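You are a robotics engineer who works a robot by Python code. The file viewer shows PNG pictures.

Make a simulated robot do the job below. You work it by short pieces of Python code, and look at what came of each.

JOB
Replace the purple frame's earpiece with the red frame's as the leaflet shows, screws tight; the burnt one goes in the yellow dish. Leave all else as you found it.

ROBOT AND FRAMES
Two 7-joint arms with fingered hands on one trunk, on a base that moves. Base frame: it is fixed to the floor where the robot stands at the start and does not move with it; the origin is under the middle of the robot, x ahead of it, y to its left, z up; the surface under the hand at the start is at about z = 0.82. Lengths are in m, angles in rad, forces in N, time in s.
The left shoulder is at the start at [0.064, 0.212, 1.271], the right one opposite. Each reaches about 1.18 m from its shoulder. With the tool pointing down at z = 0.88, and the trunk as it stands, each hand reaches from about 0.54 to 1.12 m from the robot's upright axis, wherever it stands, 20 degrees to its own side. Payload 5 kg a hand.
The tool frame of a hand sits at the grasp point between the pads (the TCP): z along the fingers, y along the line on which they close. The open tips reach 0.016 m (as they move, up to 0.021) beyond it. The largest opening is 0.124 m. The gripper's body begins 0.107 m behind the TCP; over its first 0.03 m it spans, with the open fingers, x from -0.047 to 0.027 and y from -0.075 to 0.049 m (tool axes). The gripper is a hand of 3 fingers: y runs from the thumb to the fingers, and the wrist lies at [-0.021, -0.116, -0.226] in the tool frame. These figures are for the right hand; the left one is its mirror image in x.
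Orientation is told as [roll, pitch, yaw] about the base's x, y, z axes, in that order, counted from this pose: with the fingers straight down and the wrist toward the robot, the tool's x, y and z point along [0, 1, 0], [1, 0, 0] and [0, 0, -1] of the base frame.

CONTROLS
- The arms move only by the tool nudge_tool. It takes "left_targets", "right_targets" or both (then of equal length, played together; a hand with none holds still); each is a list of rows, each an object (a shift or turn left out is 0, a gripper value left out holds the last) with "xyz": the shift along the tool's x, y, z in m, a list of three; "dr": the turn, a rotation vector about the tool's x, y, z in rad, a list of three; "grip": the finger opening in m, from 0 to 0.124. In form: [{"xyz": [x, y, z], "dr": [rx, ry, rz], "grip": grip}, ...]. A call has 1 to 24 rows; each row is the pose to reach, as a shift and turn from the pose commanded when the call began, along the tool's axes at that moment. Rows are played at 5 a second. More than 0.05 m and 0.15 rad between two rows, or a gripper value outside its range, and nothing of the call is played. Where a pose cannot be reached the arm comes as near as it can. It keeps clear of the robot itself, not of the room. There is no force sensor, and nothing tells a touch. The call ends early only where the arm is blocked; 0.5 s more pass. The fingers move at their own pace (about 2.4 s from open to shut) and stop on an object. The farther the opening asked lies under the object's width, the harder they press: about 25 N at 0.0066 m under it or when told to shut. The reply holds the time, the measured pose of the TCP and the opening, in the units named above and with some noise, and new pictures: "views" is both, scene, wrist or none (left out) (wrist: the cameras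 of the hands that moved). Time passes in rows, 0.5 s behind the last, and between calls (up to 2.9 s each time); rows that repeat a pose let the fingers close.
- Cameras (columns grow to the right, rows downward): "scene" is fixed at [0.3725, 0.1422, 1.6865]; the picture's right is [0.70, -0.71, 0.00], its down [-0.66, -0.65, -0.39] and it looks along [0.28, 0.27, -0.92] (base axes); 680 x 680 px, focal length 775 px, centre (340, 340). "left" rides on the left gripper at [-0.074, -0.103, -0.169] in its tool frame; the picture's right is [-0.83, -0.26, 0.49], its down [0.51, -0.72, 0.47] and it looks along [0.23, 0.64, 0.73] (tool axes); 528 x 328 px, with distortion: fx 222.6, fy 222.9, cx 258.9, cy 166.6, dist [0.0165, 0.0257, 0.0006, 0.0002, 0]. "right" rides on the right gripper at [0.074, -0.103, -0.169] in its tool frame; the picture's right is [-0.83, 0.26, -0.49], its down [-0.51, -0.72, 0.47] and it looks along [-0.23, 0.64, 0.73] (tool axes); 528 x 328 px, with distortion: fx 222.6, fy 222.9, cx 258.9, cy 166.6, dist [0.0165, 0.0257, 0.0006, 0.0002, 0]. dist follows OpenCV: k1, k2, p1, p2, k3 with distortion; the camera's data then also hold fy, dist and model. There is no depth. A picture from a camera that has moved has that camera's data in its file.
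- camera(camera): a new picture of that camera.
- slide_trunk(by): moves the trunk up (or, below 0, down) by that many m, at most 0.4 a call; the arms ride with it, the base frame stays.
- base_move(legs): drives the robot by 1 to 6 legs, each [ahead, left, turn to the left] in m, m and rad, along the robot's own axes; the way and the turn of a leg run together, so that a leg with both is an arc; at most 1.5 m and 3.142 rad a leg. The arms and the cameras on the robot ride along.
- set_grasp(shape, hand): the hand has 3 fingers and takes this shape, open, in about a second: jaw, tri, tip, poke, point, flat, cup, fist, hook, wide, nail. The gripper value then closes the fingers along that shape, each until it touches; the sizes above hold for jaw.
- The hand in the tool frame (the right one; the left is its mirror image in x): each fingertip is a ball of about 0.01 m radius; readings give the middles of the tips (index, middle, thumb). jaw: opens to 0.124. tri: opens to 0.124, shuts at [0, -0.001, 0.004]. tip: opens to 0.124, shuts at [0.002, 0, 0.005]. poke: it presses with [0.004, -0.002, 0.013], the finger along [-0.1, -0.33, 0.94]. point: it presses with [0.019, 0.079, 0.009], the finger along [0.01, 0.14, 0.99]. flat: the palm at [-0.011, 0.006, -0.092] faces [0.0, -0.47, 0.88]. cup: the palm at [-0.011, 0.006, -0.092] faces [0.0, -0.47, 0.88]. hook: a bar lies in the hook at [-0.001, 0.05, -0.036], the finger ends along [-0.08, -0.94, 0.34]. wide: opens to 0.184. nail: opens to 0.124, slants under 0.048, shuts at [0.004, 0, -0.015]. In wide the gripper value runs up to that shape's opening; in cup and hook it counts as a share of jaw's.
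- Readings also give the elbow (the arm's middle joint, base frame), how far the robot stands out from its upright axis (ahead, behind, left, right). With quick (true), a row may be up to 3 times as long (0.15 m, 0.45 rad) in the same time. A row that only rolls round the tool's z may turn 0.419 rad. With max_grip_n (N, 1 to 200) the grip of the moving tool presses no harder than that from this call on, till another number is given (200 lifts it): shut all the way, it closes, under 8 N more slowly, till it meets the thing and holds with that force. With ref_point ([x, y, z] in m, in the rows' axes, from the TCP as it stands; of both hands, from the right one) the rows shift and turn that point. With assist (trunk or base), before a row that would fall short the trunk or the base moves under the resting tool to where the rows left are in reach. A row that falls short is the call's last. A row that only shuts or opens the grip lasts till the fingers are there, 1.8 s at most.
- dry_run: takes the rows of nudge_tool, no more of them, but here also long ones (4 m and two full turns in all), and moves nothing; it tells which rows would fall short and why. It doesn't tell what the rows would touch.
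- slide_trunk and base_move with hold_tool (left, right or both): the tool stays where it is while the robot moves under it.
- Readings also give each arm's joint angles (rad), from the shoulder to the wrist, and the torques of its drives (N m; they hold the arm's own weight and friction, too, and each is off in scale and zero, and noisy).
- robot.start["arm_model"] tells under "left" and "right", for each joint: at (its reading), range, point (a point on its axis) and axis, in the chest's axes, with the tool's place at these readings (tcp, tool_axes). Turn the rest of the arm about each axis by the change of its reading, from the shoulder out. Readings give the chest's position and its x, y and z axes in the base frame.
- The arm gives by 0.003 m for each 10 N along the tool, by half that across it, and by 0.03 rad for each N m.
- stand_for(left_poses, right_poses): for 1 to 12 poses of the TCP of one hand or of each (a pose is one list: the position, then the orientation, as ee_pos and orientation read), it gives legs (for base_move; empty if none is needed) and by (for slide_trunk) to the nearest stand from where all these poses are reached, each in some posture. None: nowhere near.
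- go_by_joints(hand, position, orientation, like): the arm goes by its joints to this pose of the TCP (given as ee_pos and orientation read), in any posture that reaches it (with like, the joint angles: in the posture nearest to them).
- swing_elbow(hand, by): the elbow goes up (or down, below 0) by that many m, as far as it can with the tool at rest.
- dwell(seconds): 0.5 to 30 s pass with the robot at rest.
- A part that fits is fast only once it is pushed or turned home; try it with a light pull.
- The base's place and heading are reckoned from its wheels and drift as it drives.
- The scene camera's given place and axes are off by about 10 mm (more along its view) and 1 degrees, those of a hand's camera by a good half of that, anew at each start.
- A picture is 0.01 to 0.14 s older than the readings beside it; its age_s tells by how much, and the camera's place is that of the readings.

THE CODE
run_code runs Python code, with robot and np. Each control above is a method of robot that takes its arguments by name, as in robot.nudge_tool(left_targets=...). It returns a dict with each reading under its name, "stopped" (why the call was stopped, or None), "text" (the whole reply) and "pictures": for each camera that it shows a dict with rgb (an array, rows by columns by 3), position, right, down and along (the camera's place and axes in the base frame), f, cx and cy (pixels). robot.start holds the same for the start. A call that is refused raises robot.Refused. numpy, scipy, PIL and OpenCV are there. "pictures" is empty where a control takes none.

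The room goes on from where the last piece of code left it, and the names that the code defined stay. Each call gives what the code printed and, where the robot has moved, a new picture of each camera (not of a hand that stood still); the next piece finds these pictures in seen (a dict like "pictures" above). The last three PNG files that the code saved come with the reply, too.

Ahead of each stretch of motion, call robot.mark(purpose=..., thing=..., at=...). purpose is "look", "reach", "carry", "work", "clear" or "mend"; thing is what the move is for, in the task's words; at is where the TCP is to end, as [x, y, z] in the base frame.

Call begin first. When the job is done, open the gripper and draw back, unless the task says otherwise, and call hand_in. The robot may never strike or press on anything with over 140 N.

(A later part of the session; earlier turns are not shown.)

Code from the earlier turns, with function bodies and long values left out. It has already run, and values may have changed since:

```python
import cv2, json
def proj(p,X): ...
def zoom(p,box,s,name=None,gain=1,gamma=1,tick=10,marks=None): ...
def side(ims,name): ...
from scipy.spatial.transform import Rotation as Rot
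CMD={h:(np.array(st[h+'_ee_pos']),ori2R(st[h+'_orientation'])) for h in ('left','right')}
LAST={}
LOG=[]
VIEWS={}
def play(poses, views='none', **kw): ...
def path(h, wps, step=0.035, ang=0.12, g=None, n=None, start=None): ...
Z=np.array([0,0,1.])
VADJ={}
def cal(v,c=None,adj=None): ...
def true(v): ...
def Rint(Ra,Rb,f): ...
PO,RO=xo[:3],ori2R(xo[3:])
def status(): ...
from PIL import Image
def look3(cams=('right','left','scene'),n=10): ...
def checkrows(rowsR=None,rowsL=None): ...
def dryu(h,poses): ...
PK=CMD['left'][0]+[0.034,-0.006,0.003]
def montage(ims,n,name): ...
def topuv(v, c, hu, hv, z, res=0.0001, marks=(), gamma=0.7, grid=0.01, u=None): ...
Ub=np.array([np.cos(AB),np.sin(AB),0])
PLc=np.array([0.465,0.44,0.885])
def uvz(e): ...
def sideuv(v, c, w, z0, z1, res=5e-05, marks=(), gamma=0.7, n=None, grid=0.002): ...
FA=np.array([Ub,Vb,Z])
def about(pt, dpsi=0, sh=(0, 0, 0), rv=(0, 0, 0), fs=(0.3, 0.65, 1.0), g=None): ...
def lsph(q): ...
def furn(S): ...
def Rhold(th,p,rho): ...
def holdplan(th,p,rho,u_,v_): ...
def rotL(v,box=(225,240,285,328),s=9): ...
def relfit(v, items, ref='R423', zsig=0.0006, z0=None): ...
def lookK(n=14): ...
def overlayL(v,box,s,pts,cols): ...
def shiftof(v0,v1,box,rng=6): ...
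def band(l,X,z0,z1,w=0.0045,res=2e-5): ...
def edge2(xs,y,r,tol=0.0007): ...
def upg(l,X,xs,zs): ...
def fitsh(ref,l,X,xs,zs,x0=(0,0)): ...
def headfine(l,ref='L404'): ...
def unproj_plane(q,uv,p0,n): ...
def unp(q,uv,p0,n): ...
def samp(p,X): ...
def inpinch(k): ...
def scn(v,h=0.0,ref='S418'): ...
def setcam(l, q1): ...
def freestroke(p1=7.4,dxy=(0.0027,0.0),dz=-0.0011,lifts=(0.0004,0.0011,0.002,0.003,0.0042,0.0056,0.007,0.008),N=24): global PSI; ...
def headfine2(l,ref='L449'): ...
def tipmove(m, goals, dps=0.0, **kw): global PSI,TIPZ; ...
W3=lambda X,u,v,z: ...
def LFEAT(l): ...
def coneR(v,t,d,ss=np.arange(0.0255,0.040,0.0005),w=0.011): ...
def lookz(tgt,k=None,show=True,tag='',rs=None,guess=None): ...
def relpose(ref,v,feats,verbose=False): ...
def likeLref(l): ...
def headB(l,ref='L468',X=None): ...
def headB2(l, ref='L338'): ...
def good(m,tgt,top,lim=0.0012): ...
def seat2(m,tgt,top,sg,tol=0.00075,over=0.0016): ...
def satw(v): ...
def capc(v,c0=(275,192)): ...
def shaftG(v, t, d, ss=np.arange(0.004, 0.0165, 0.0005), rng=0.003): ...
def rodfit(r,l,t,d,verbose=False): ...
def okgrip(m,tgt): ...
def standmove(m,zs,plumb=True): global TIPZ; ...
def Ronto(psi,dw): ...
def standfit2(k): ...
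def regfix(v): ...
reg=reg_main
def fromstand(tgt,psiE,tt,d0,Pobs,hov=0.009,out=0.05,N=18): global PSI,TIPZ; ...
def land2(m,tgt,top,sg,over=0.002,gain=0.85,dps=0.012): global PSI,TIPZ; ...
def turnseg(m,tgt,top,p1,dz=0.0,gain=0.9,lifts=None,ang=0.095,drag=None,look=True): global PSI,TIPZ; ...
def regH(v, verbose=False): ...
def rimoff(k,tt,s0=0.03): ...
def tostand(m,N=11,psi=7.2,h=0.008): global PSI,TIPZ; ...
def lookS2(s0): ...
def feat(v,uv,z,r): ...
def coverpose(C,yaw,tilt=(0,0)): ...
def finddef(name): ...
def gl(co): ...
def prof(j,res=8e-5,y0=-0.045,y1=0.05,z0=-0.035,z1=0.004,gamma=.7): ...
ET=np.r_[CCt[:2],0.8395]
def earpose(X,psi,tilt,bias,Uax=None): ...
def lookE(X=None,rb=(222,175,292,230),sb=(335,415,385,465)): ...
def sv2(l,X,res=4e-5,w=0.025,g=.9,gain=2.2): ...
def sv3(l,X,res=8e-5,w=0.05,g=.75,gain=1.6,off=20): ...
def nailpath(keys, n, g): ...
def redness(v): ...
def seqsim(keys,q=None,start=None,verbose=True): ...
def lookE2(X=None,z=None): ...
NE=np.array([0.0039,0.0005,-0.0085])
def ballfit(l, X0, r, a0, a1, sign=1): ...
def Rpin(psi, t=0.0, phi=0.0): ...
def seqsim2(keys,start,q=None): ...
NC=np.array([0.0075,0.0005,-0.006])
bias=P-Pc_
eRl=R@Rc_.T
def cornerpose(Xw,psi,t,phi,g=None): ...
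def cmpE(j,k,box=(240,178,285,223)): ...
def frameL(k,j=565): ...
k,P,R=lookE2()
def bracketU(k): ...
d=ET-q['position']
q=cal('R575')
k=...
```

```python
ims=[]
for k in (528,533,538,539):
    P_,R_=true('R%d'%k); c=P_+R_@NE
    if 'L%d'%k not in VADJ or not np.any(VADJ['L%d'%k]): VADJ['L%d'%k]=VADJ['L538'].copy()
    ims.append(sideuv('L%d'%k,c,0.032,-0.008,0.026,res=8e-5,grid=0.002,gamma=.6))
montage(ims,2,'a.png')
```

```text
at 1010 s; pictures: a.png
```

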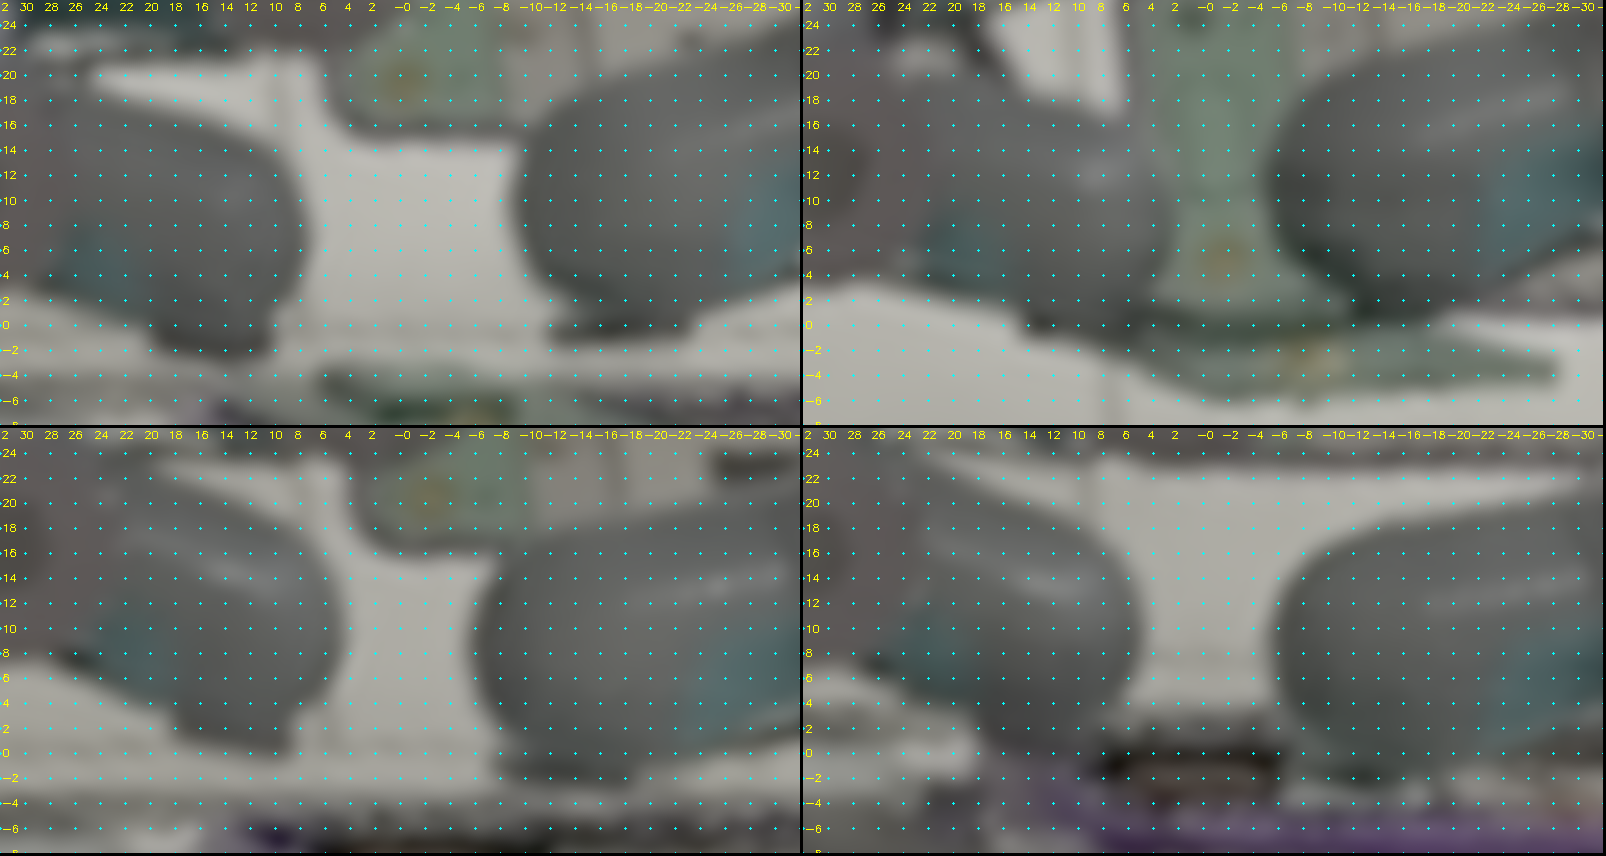

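```python
q=cal('L575'); print('L cam axes (bench)',np.round(FA@np.array(q['along']),2),np.round(FA@np.array(q['right']),2),np.round(FA@np.array(q['down']),2))
print('RO axes',np.round(FA@RO,2)); print(uvz(PK-ET),uvz(PLc-ET)); status()
```

```text
L cam axes (bench) [0.93 0.24 0.27] [ 0.3  -0.93 -0.23] [ 0.2   0.3  -0.93]
RO axes [[ 0.06  0.38  0.92]
 [ 0.97  0.18 -0.14]
 [-0.22  0.91 -0.36]]
[ 77.85 110.84  64.77] [-118.3   131.66   45.5 ]
t 1009.9 base [-0.0519, 0.0263, 0.003] out [0.682, 0.26, 0.596, 0.283] chest [-0.0049, 0.0283, 1.2738] pitch 0.44 travel [-0.457, 0.106] None
  left [0.4667, 0.437, 0.8861] [-0.547, -1.137, 0.255] q [-0.258, 0.635, 0.262, 2.061, 0.426, 0.424, 0.469] el [-0.2061, 0.5299, 0.9488] [0.027 0.585 0.071 0.112 0.788]
  right [0.5537, 0.2821, 0.8441] [-0.24, -0.011, -0.226] q [1.723, -0.094, -1.716, 1.562, -2.412, 1.871, -1.354] el [0.4662, -0.1003, 1.1282] [0.129 0.288 0.018 0.147 0.843]
at 1010 s; pictures: none, as the robot has not moved
```

```python
Xn=W3(ET,-42,8,54); Rw=Rpin(7.17,0,0); Pn=Xn-Rw@NE-bias
P0_,R0__=CMD['right']
wps=[(P0_+0.025*Z,Rint(R0__,Rw,0.15) if 'Rint' in globals() else R0__),(Pn,Rw)]
rR=path('right',wps,n=12,g=0.0106)
PLk=PK+np.array([-0.0012,0,0]); PL0,RL0=CMD['left']
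rL=[(PL0,RL0,None)]*6+path('left',[(PLk,RO)],n=10)
rR=rR+[rR[-1]]*4
checkrows([x[:2] for x in rR],[x[:2] for x in rL]); print(dryu('right',rR),dryu('left',rL))
```

```text
hands 0.028 room R [0.135 0.251 0.032] L [0.024 0.585 0.025] err 0.000 0.000 end R [ 1.86  0.19 -1.75  1.87 -2.32  1.01 -2.12  1.19] L [0.25 0.6  0.02 1.88 0.41 0.19 0.42 0.87]
every row is in reach every row is in reach
at 1010 s; pictures: scene
```

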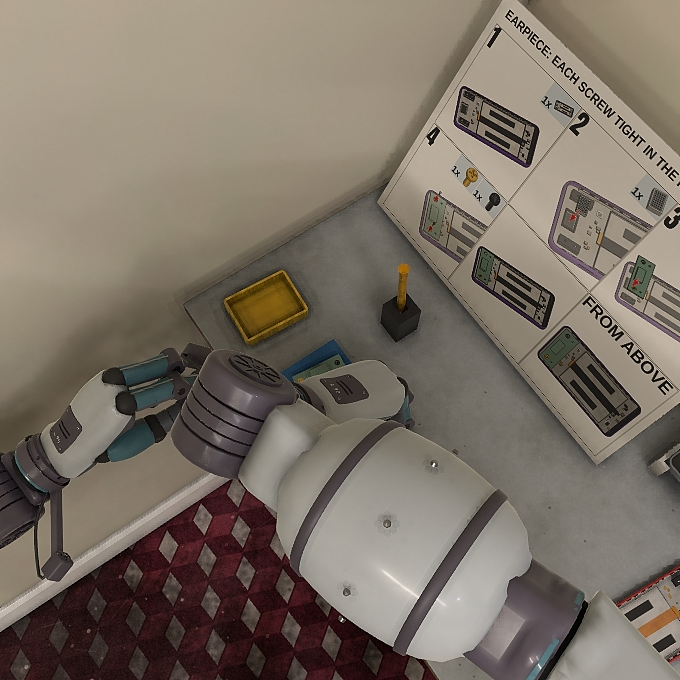

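```python
robot.mark(purpose='look',thing='nails and the earpiece pocket',at=[round(float(x),4) for x in Pn])
play({'right':rR,'left':rL},max_grip_n=5); status()
k=look3(n=14); print(k,LAST['right_finger_gap'],LAST['right_fingertips'])
try: reg('R%d'%k)
except Exception as e: print(e)
Image.fromarray(np.clip(VIEWS['L%d'%k]['fl'],0,255).astype(np.uint8)).resize((1584,984),Image.LANCZOS).save('a.png')
print(proj(cal('L%d'%k),np.array([ET,Xn])))
```

```text
t 1013.7 base [-0.0519, 0.0263, 0.003] out [0.733, 0.26, 0.564, 0.345] chest [-0.0052, 0.0284, 1.274] pitch 0.43 travel [-0.457, 0.106] None
  left [0.6557, 0.3828, 0.9044] [-0.549, -1.137, 0.255] q [0.257, 0.593, 0.012, 1.878, 0.403, 0.182, 0.419] el [-0.026, 0.5114, 0.8694] [0.047 0.585 0.033 0.072 0.782]
  right [0.5183, 0.2989, 0.8863] [0.004, 0.0, 0.888] q [1.822, 0.208, -1.716, 1.866, -2.323, 1.031, -2.162] el [0.4809, -0.2445, 1.1731] [0.192 0.233 0.062 0.142 0.887]
576 0.0103 [[0.0058, 0.016, -0.0138], [-0.0136, -0.0046, -0.0574], [0.0027, -0.0157, -0.0169]]
R576 ['hole1'] n 1 rms 0.02 [-1.7  1.7 -0.3  0.   0.1  0.1]
[[532.2925 345.1223]
 [486.7076 176.0131]]
at 1014 s; pictures: scene, right, left, a.png
```

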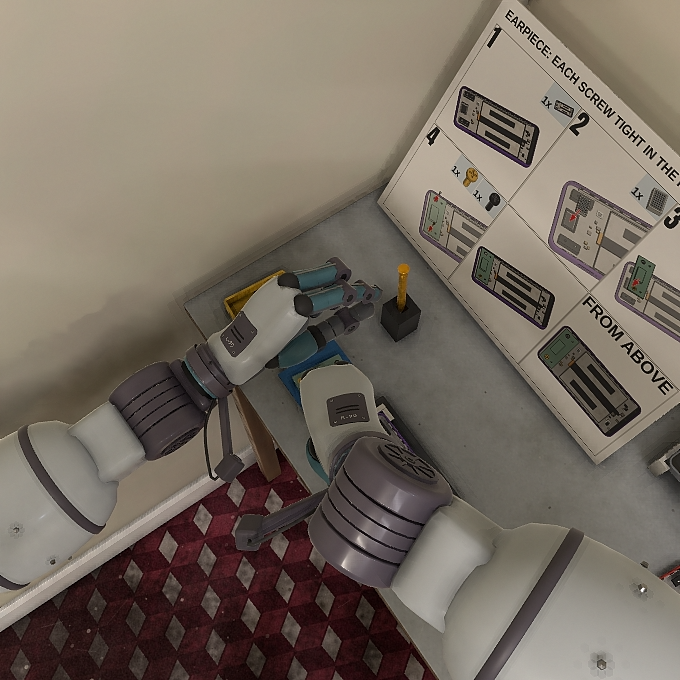

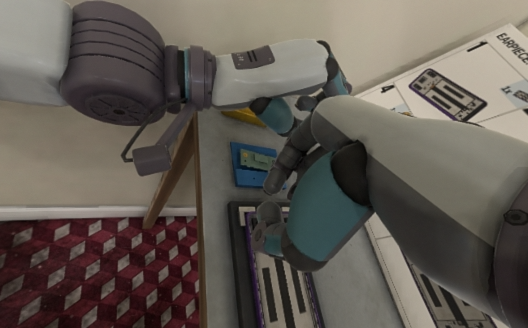

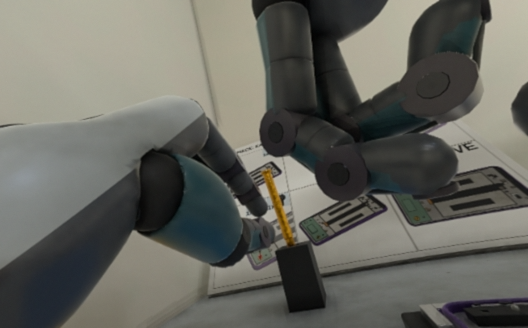

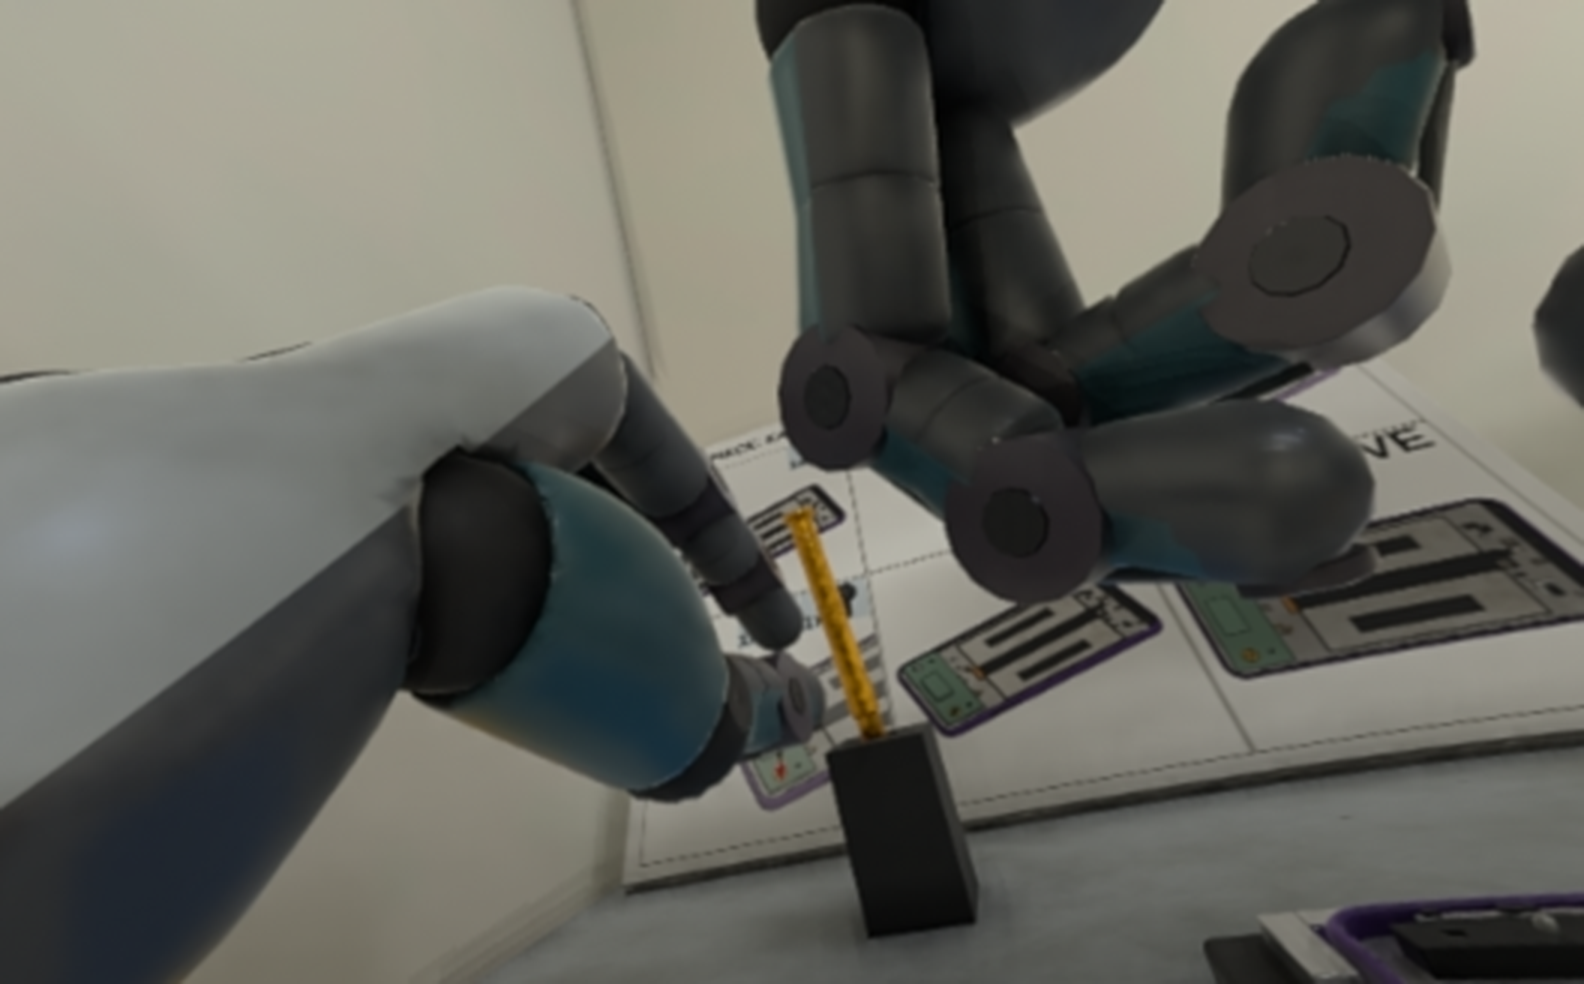

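```python
PL2=W3(PLk,-14,-8,-14); rL=path('left',[(PL2,RO)],n=3); checkrows(None,[x[:2] for x in rL])
robot.mark(purpose='look',thing='nails and the earpiece pocket',at=[round(float(x),4) for x in PL2])
play({'left':rL})
k=look3(n=20); print(k,LAST['right_finger_gap'],LAST['right_fingertips'])
Image.fromarray(np.clip(VIEWS['L%d'%k]['fl'],0,255).astype(np.uint8)).resize((1584,984),Image.LANCZOS).save('a.png')
print(proj(cal('L%d'%k),np.array([ET,Xn])))
```

```text
hands 0.028 room R [0.192 0.234 0.063] L [0.05  0.585 0.019] err 0.000 0.000 end R [ 1.82  0.2  -1.72  1.87 -2.33  1.03 -2.16  1.17] L [0.21 0.58 0.02 1.89 0.39 0.22 0.41 0.87]
577 0.0103 [[0.0058, 0.016, -0.0138], [-0.0136, -0.0046, -0.0574], [0.0027, -0.0157, -0.0169]]
[[446.9621 281.773 ]
 [402.0318 149.3538]]
at 1015 s; pictures: scene, left, a.png
```

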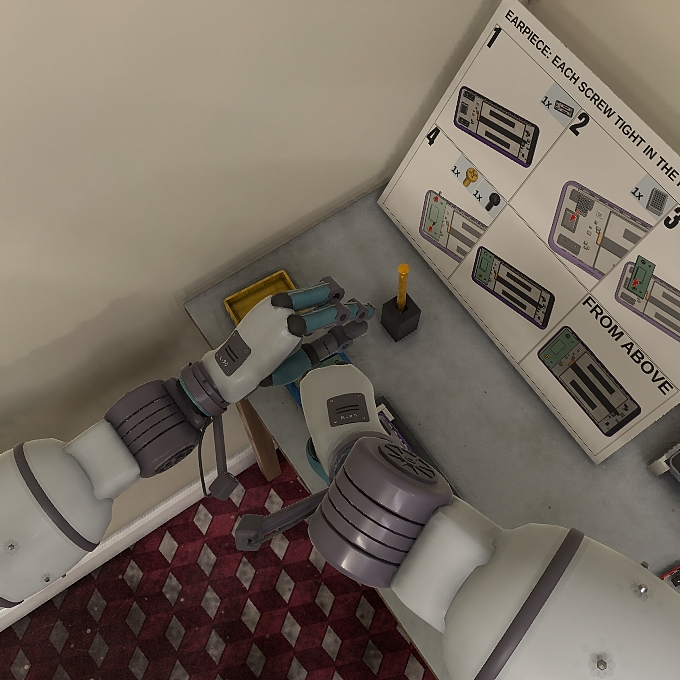

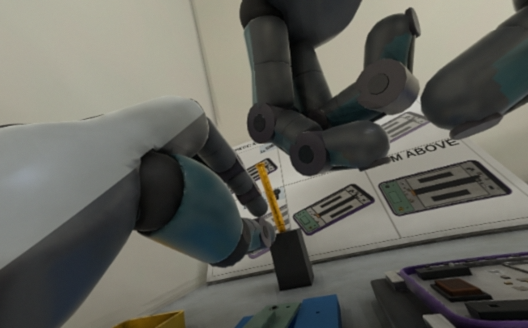

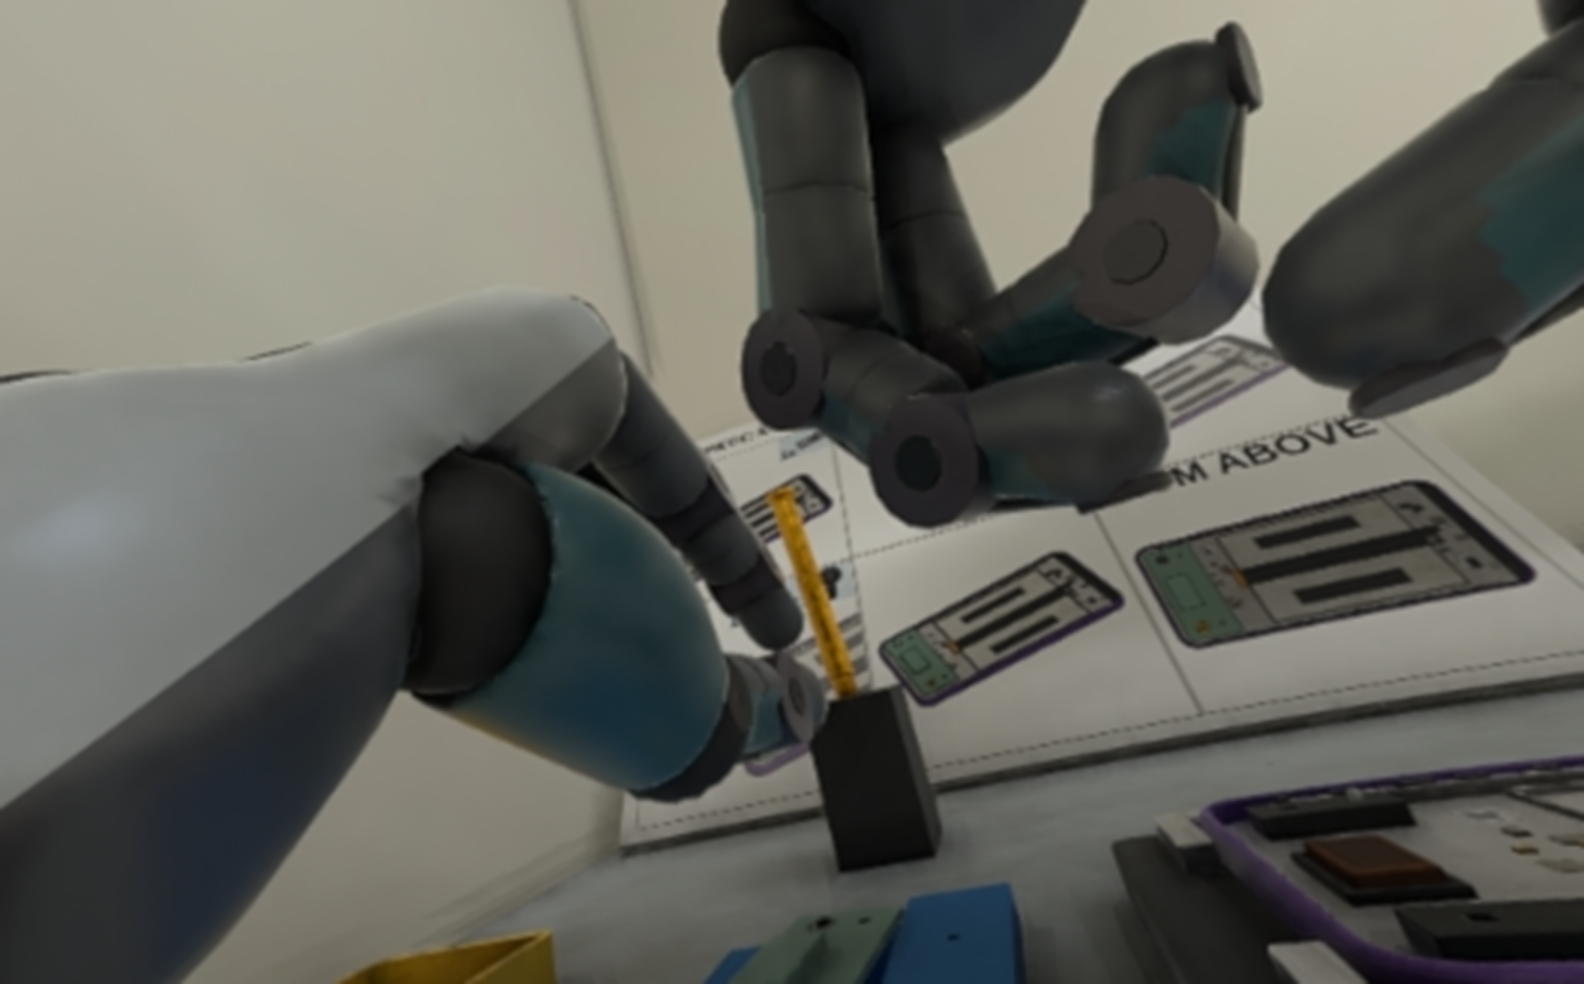

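```python
P_,R_=VIEWS['R577']['tcp']; c=P_+R_@NE; q=cal('L577'); print('cam in tool',np.round(R_.T@(q['position']-c)*1e3,1), np.round(FA@R_,3))
n_=-R_[:,1].copy(); n_[2]=0; n_/=np.linalg.norm(n_)
Image.fromarray(sideuv('L577',c,0.036,-0.008,0.024,res=4.5e-5,grid=0.002,gamma=.5,n=n_)).save('a.png')
Image.fromarray(sideuv('L577',W3(ET,-7.5,0,0),0.018,-0.009,0.010,res=2.5e-5,grid=0.001,gamma=.45)).save('b.png')
Image.fromarray(zoom(VIEWS['L577'],(405,255,505,320),15,gamma=.45) if isinstance(zoom(VIEWS['L577'],(405,255,505,320),15,gamma=.45),np.ndarray) else np.array(zoom(VIEWS['L577'],(405,255,505,320),15,gamma=.45))).save('c.png')
print(uvz(q['position']-ET))
```

```text
cam in tool [ 92.2 -12.3  17.8] [[-0.88   0.475 -0.003]
 [ 0.475  0.88   0.001]
 [ 0.003 -0.    -1.   ]]
[-129.07   37.31   38.61]
at 1015 s; pictures: a.png, b.png, c.png
```

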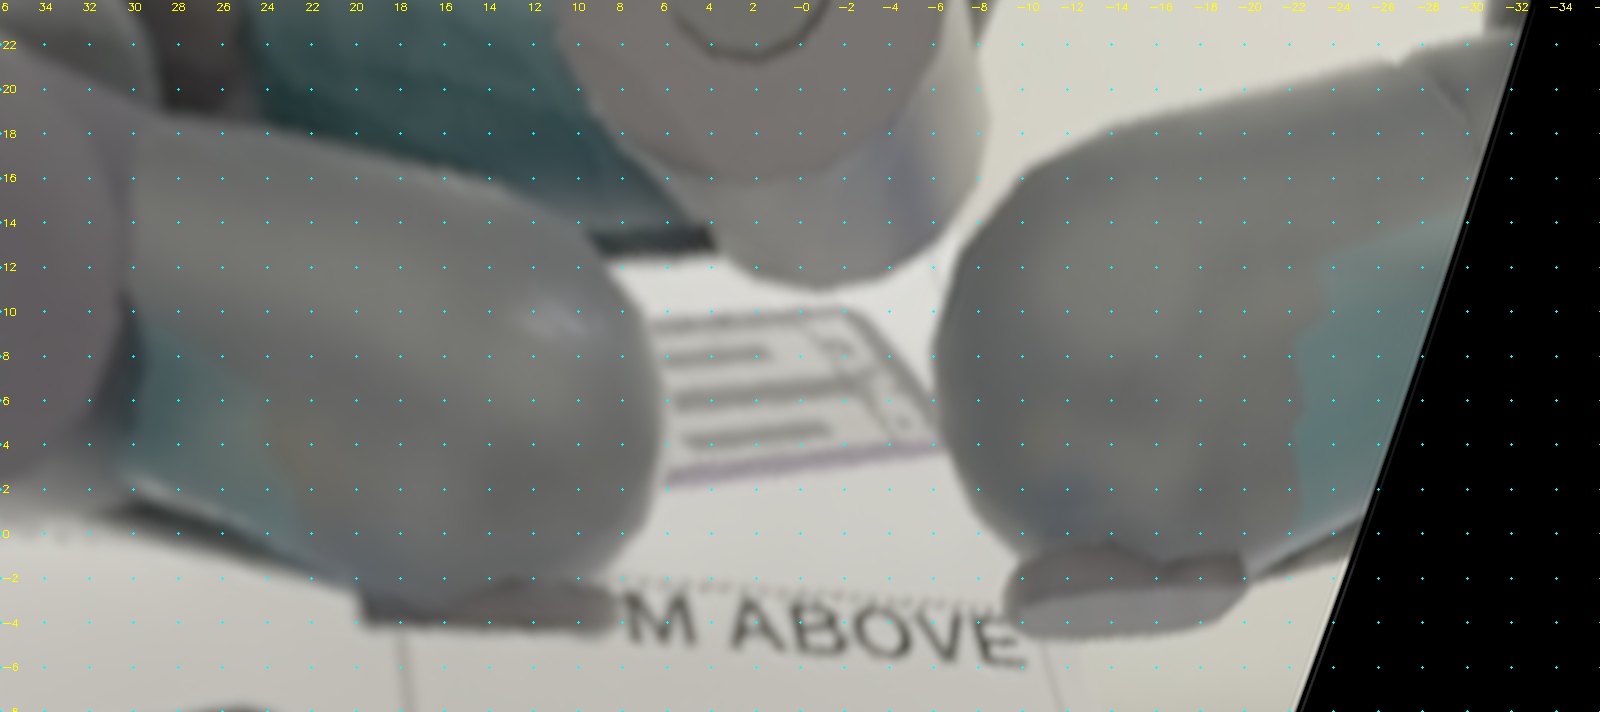

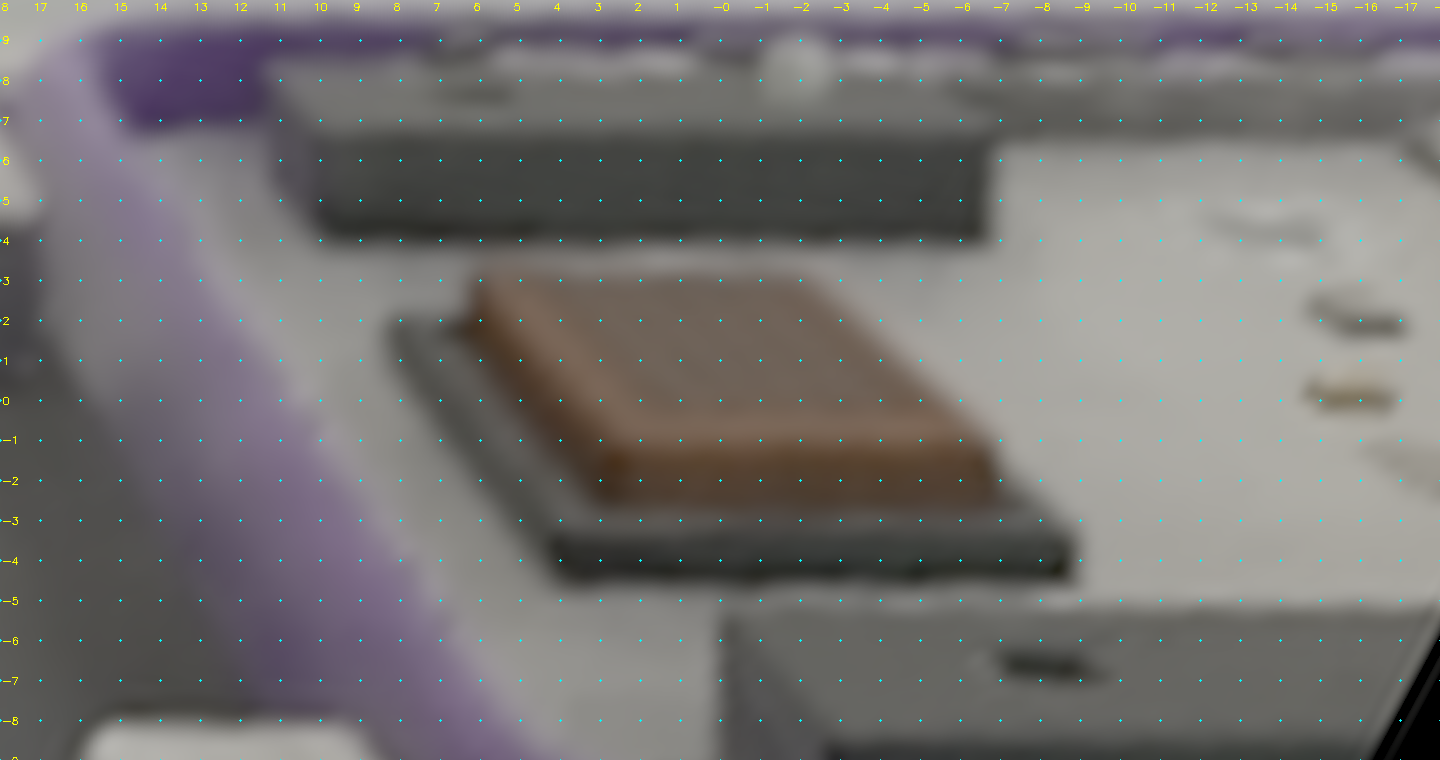

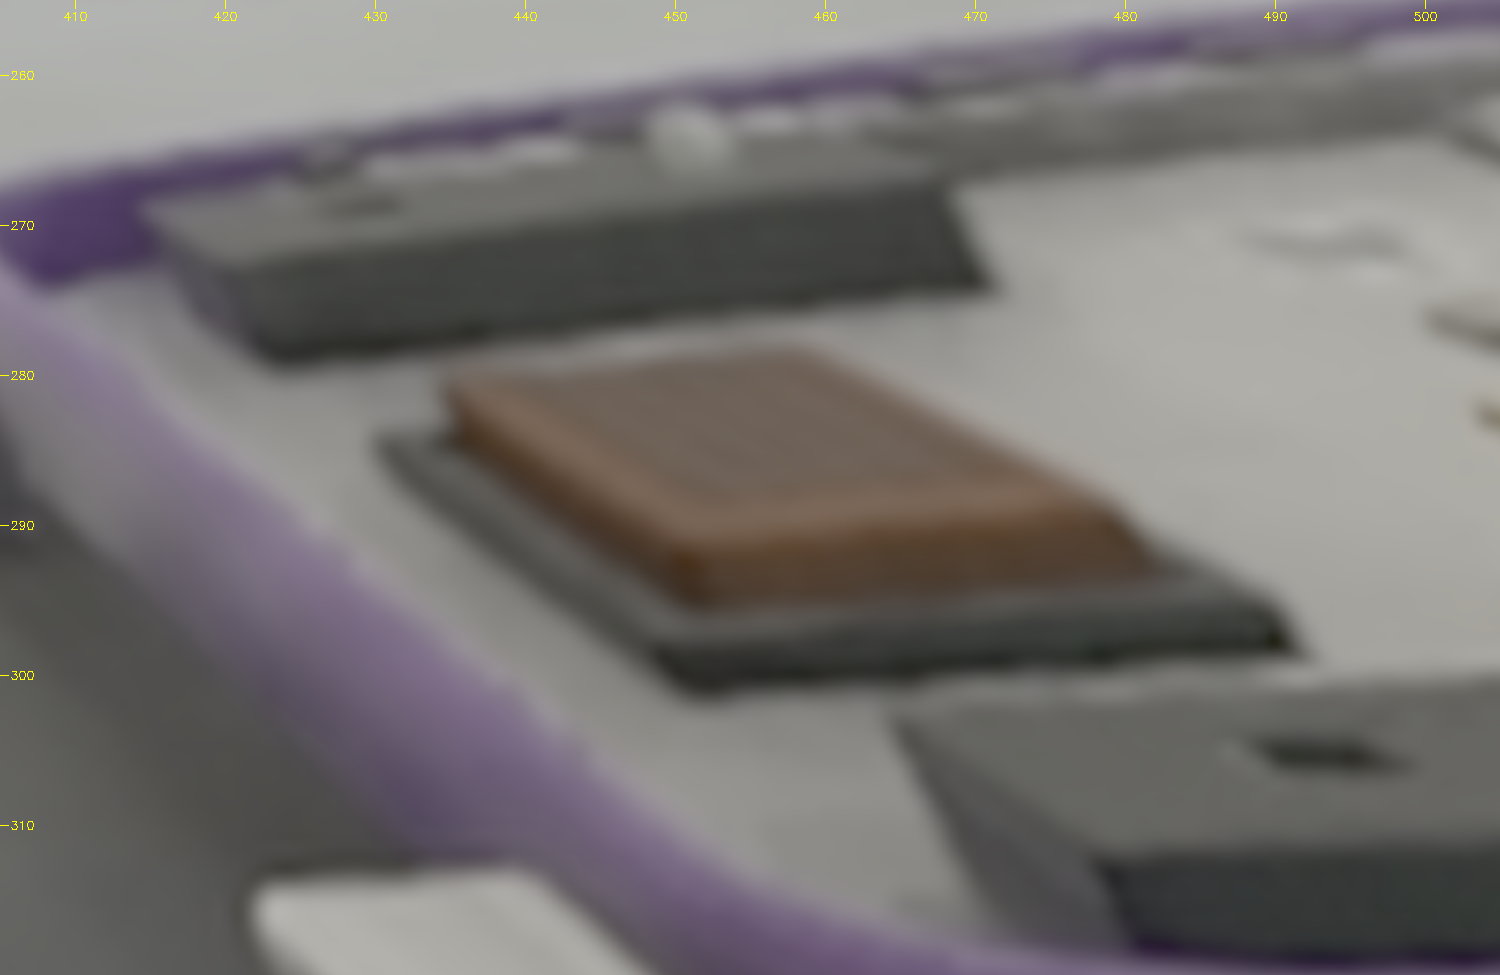

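```python
def tooltop(v,zt,hx=0.016,hy=0.026,res=5e-5,gamma=.5,c0=(0.004,0)):
    P_,R_=true(v); q=cal(v); a=np.arange(hy,-hy,-res)+c0[1]; b=np.arange(hx,-hx,-res)+c0[0]
    X=P_+a[:,None,None]*R_[:,1]+b[None,:,None]*R_[:,0]+zt*R_[:,2]; uv=proj(q,X).astype(np.float32)
    im=cv2.remap(VIEWS[v]['fl'].astype(np.float32),uv[...,0],uv[...,1],cv2.INTER_LANCZOS4); im=np.ascontiguousarray((np.clip(im/255,0,1)**gamma*255).astype(np.uint8))
    for y in np.arange(-24,25,2):
        r=int(round((a[0]-y*1e-3)/res)); cv2.putText(im,'%d'%y,(2,r+4),0,.35,(255,255,0),1)
        for x in np.arange(-10,21,2): cv2.circle(im,(int(round((b[0]-x*1e-3)/res)),r),1,(0,255,255),-1)
    for x in np.arange(-10,21,2): cv2.putText(im,'%d'%x,(int(round((b[0]-x*1e-3)/res))-6,10),0,.35,(255,255,0),1)
    return im
side([tooltop('R577',-0.0076),tooltop('R575',-0.0076)],'a.png')
P_,R_=true('R577'); print(np.round(R_.T@(cal('R577')['position']-P_)*1e3,1))
# mean fingertip readings in the nail shape, free
F=[(L_['right_finger_gap'],L_['right_fingertips']) for L_ in LOG[-80:] if L_.get('right_fingertips') and L_['right_fingertips'][1][2]<-0.05 and L_['right_finger_gap']<0.015]
seen_=set(); A=[]
for g_,f_ in F:
    key=(tuple(f_[0]),tuple(f_[2]))
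    if key not in seen_: seen_.add(key); A.append([g_]+f_[0]+f_[2])
A=np.array(A)*1e3; print(len(A),np.round(A.mean(0),2),'mid y',np.round((A[:,2]+A[:,5]).mean()/2,2),'dist-gap',np.round((A[:,2]-A[:,5]-A[:,0]).mean(),2))
```

```text
[  77.4 -112.7 -177.8]
54 [  6.89   4.97  12.44  -8.4    2.24 -14.32 -10.43] mid y -0.94 dist-gap 19.87
at 1015 s; pictures: a.png
```

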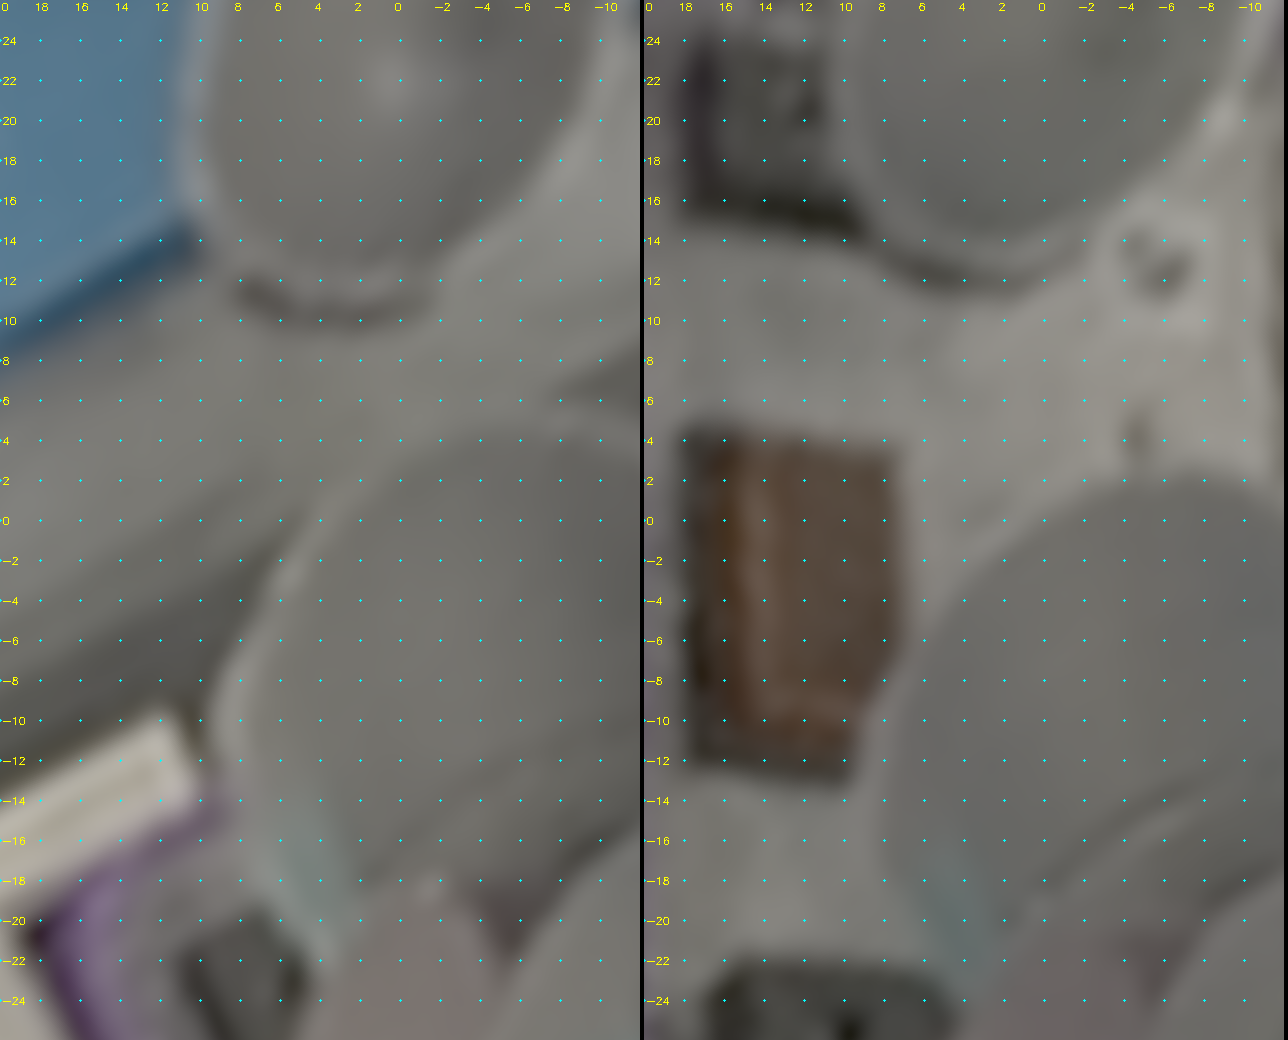

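```python
print(np.round(bias*1e3,2),np.round(Rot.from_matrix(eRl).as_rotvec()*1e3,1))
def nailpose(Xw,psi,t,phi,g=None):
    Rw=Rpin(psi,t,phi); return (Xw-Rw@NE-bias, eRl.T@Rw, g)
bias=np.array([1.9,-0.4,-2.5])*1e-3
ATT=(6.08,0.04,-0.06)
Ph,Rh,_=nailpose(W3(ET,-0.3,0.5,4.0),*ATT); P0_,R0__=CMD['right']
rR=[(P0_,R0__,None)]*3+path('right',[(Ph+0.02*Z,Rint(R0__,Rh,0.92)),(Ph,Rh)],n=14)
rL=path('left',[(W3(PL2,-60,12,3),RO),(PLc,RO)],n=9); rL=rL+[rL[-1]]*(len(rR)-len(rL))
if checkrows([x[:2] for x in rR],[x[:2] for x in rL])>0.015:
    robot.mark(purpose='reach',thing='burnt earpiece',at=[round(float(x),4) for x in Ph])
    play({'right':rR,'left':rL}); status()
    k,P,R=lookE2()
    def att(R): 
        y=FA@R[:,1]; x=FA@R[:,0]; return dict(yaw=round(float(np.arctan2(y[1],y[0])),3),t=round(float(y[2]),3),phi=round(float(-x[2]),3))
    print(att(R)); side([tooltop('R%d'%k,-0.0076)],'a.png')
```

```text
[ 2.42  0.58 -2.37] [-0.5 -0.6 -0.1]
hands 0.035 room R [0.175 0.219 0.015] L [0.024 0.585 0.02 ] err 0.000 0.000 end R [ 1.68  0.03 -1.71  1.73 -2.58  1.69 -1.19  1.11] L [-0.27  0.64  0.27  2.05  0.43  0.44  0.47  0.95]
t 1018.5 base [-0.0519, 0.0263, 0.003] out [0.679, 0.26, 0.596, 0.284] chest [-0.0048, 0.0285, 1.2737] pitch 0.44 travel [-0.457, 0.106] None
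  left [0.4671, 0.4393, 0.8853] [-0.549, -1.137, 0.255] q [-0.258, 0.635, 0.264, 2.059, 0.424, 0.424, 0.471] el [-0.2079, 0.5336, 0.948] [0.026 0.585 0.071 0.112 0.788]
  right [0.5544, 0.2832, 0.8376] [0.063, -0.031, -0.201] q [1.719, 0.037, -1.742, 1.737, -2.534, 1.66, -1.159] el [0.4714, -0.1617, 1.1223] [0.177 0.24  0.014 0.15  0.839]
R578 ['hole1', 'hole2', 'sp4', 'sp6'] n 4 rms 0.04 [ 1.4  4.1 -3.7 -0.1 -0.  -0.1]
578 true-cmd [ 2.2  1.  -3.1] rot [2. 6. 1.]
[[0.0058, 0.016, -0.0138], [-0.0136, -0.0046, -0.0574], [0.0027, -0.0157, -0.0169]] 0.0103 nails-earpiece top [-0.21  1.91  3.42]
{'yaw': -0.015, 't': 0.033, 'phi': -0.061}
at 1018 s; pictures: scene, right, left, b.png, c.png, a.png
```

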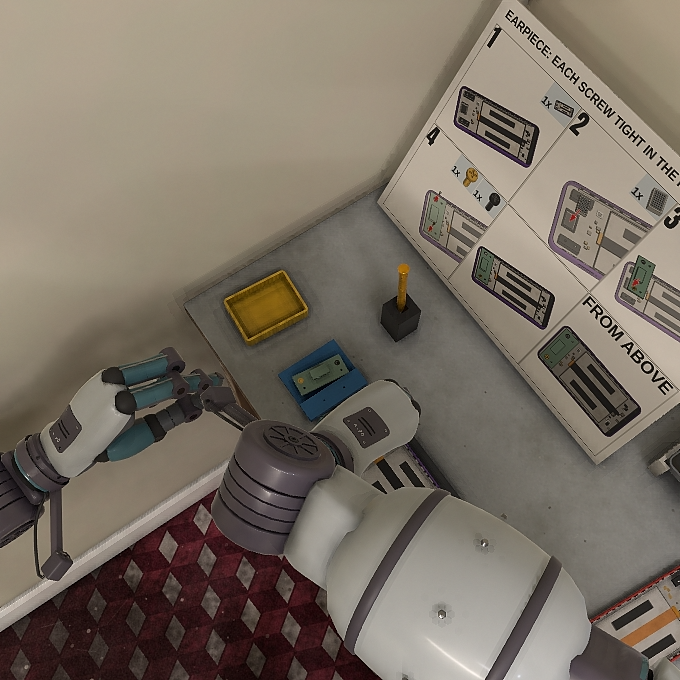

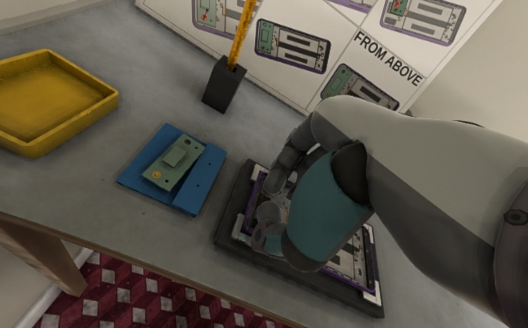

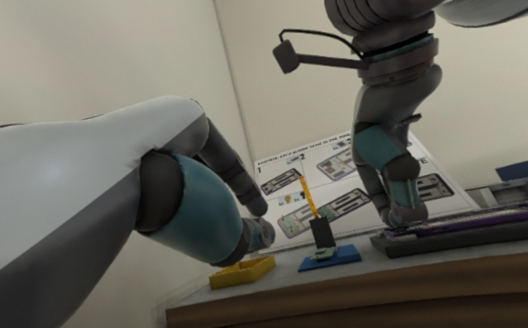

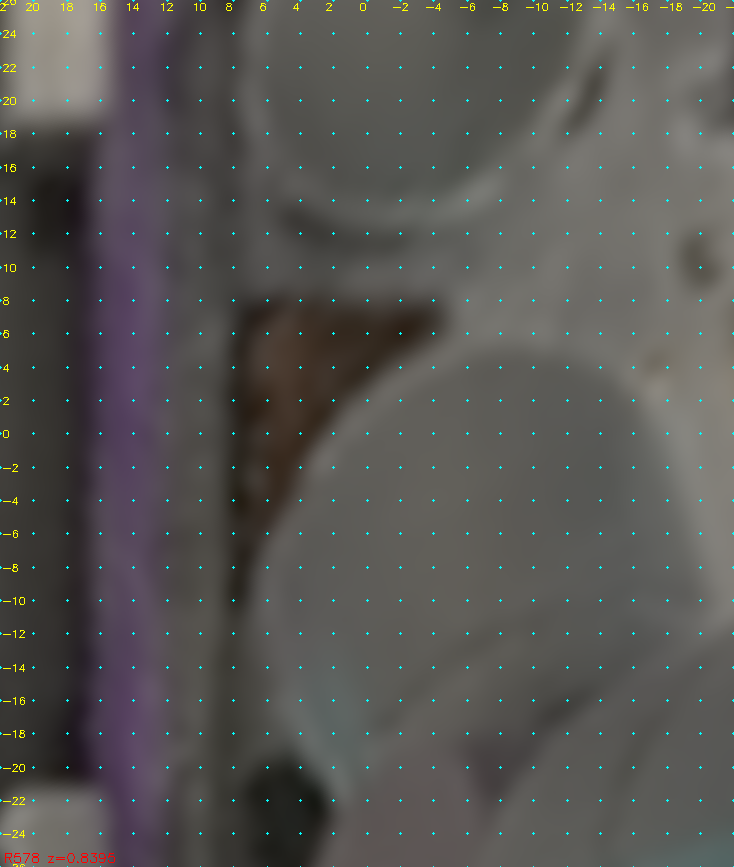

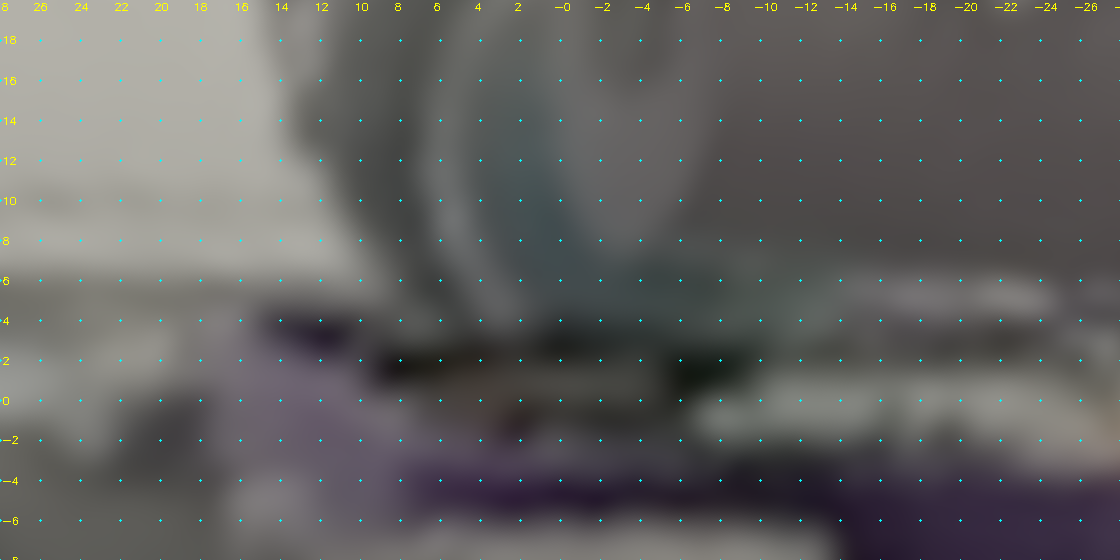

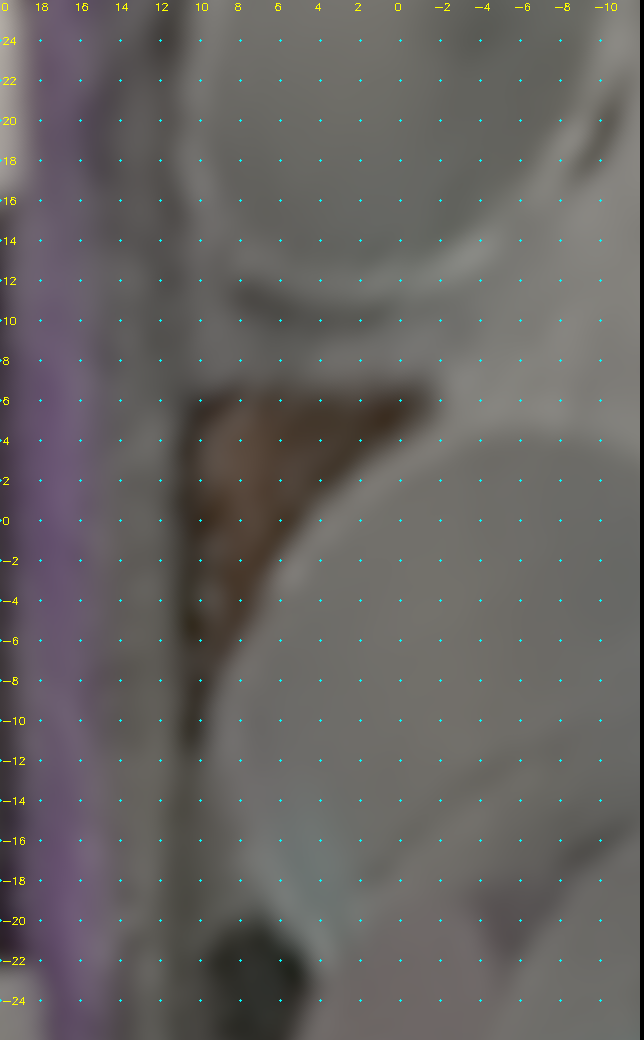

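```python
rr=about(NE,0,(-0.7,-1.3,-1.2),rv=(0,-0.006,0),fs=(1.0,))+about(NE,0,(-0.7,-1.3,-3.7),rv=(0,-0.006,0),fs=(1.0,))
play({'right':rr})
k,P,R=lookE2(); print(att(R)); cmpE(578,k)
```

```text
R579 ['hole1', 'hole2', 'sp4', 'sp6'] n 4 rms 0.05 [ 0.1  2.7 -2.7 -0.4 -0.1  0.5]
579 true-cmd [ 2.1  0.3 -2. ] rot [-3.  6.  1.]
[[0.0058, 0.016, -0.0138], [-0.0136, -0.0046, -0.0574], [0.0027, -0.0157, -0.0169]] 0.0103 nails-earpiece top [-0.85 -0.04  0.77]
{'yaw': -0.015, 't': 0.04, 'phi': -0.057}
R px vs 547: index (array([ 0.25, -1.2 ]), np.float64(0.915)) thumb (array([-0.16,  0.69]), np.float64(0.981))
at 1019 s; pictures: scene, right, b.png, c.png, a.png
```

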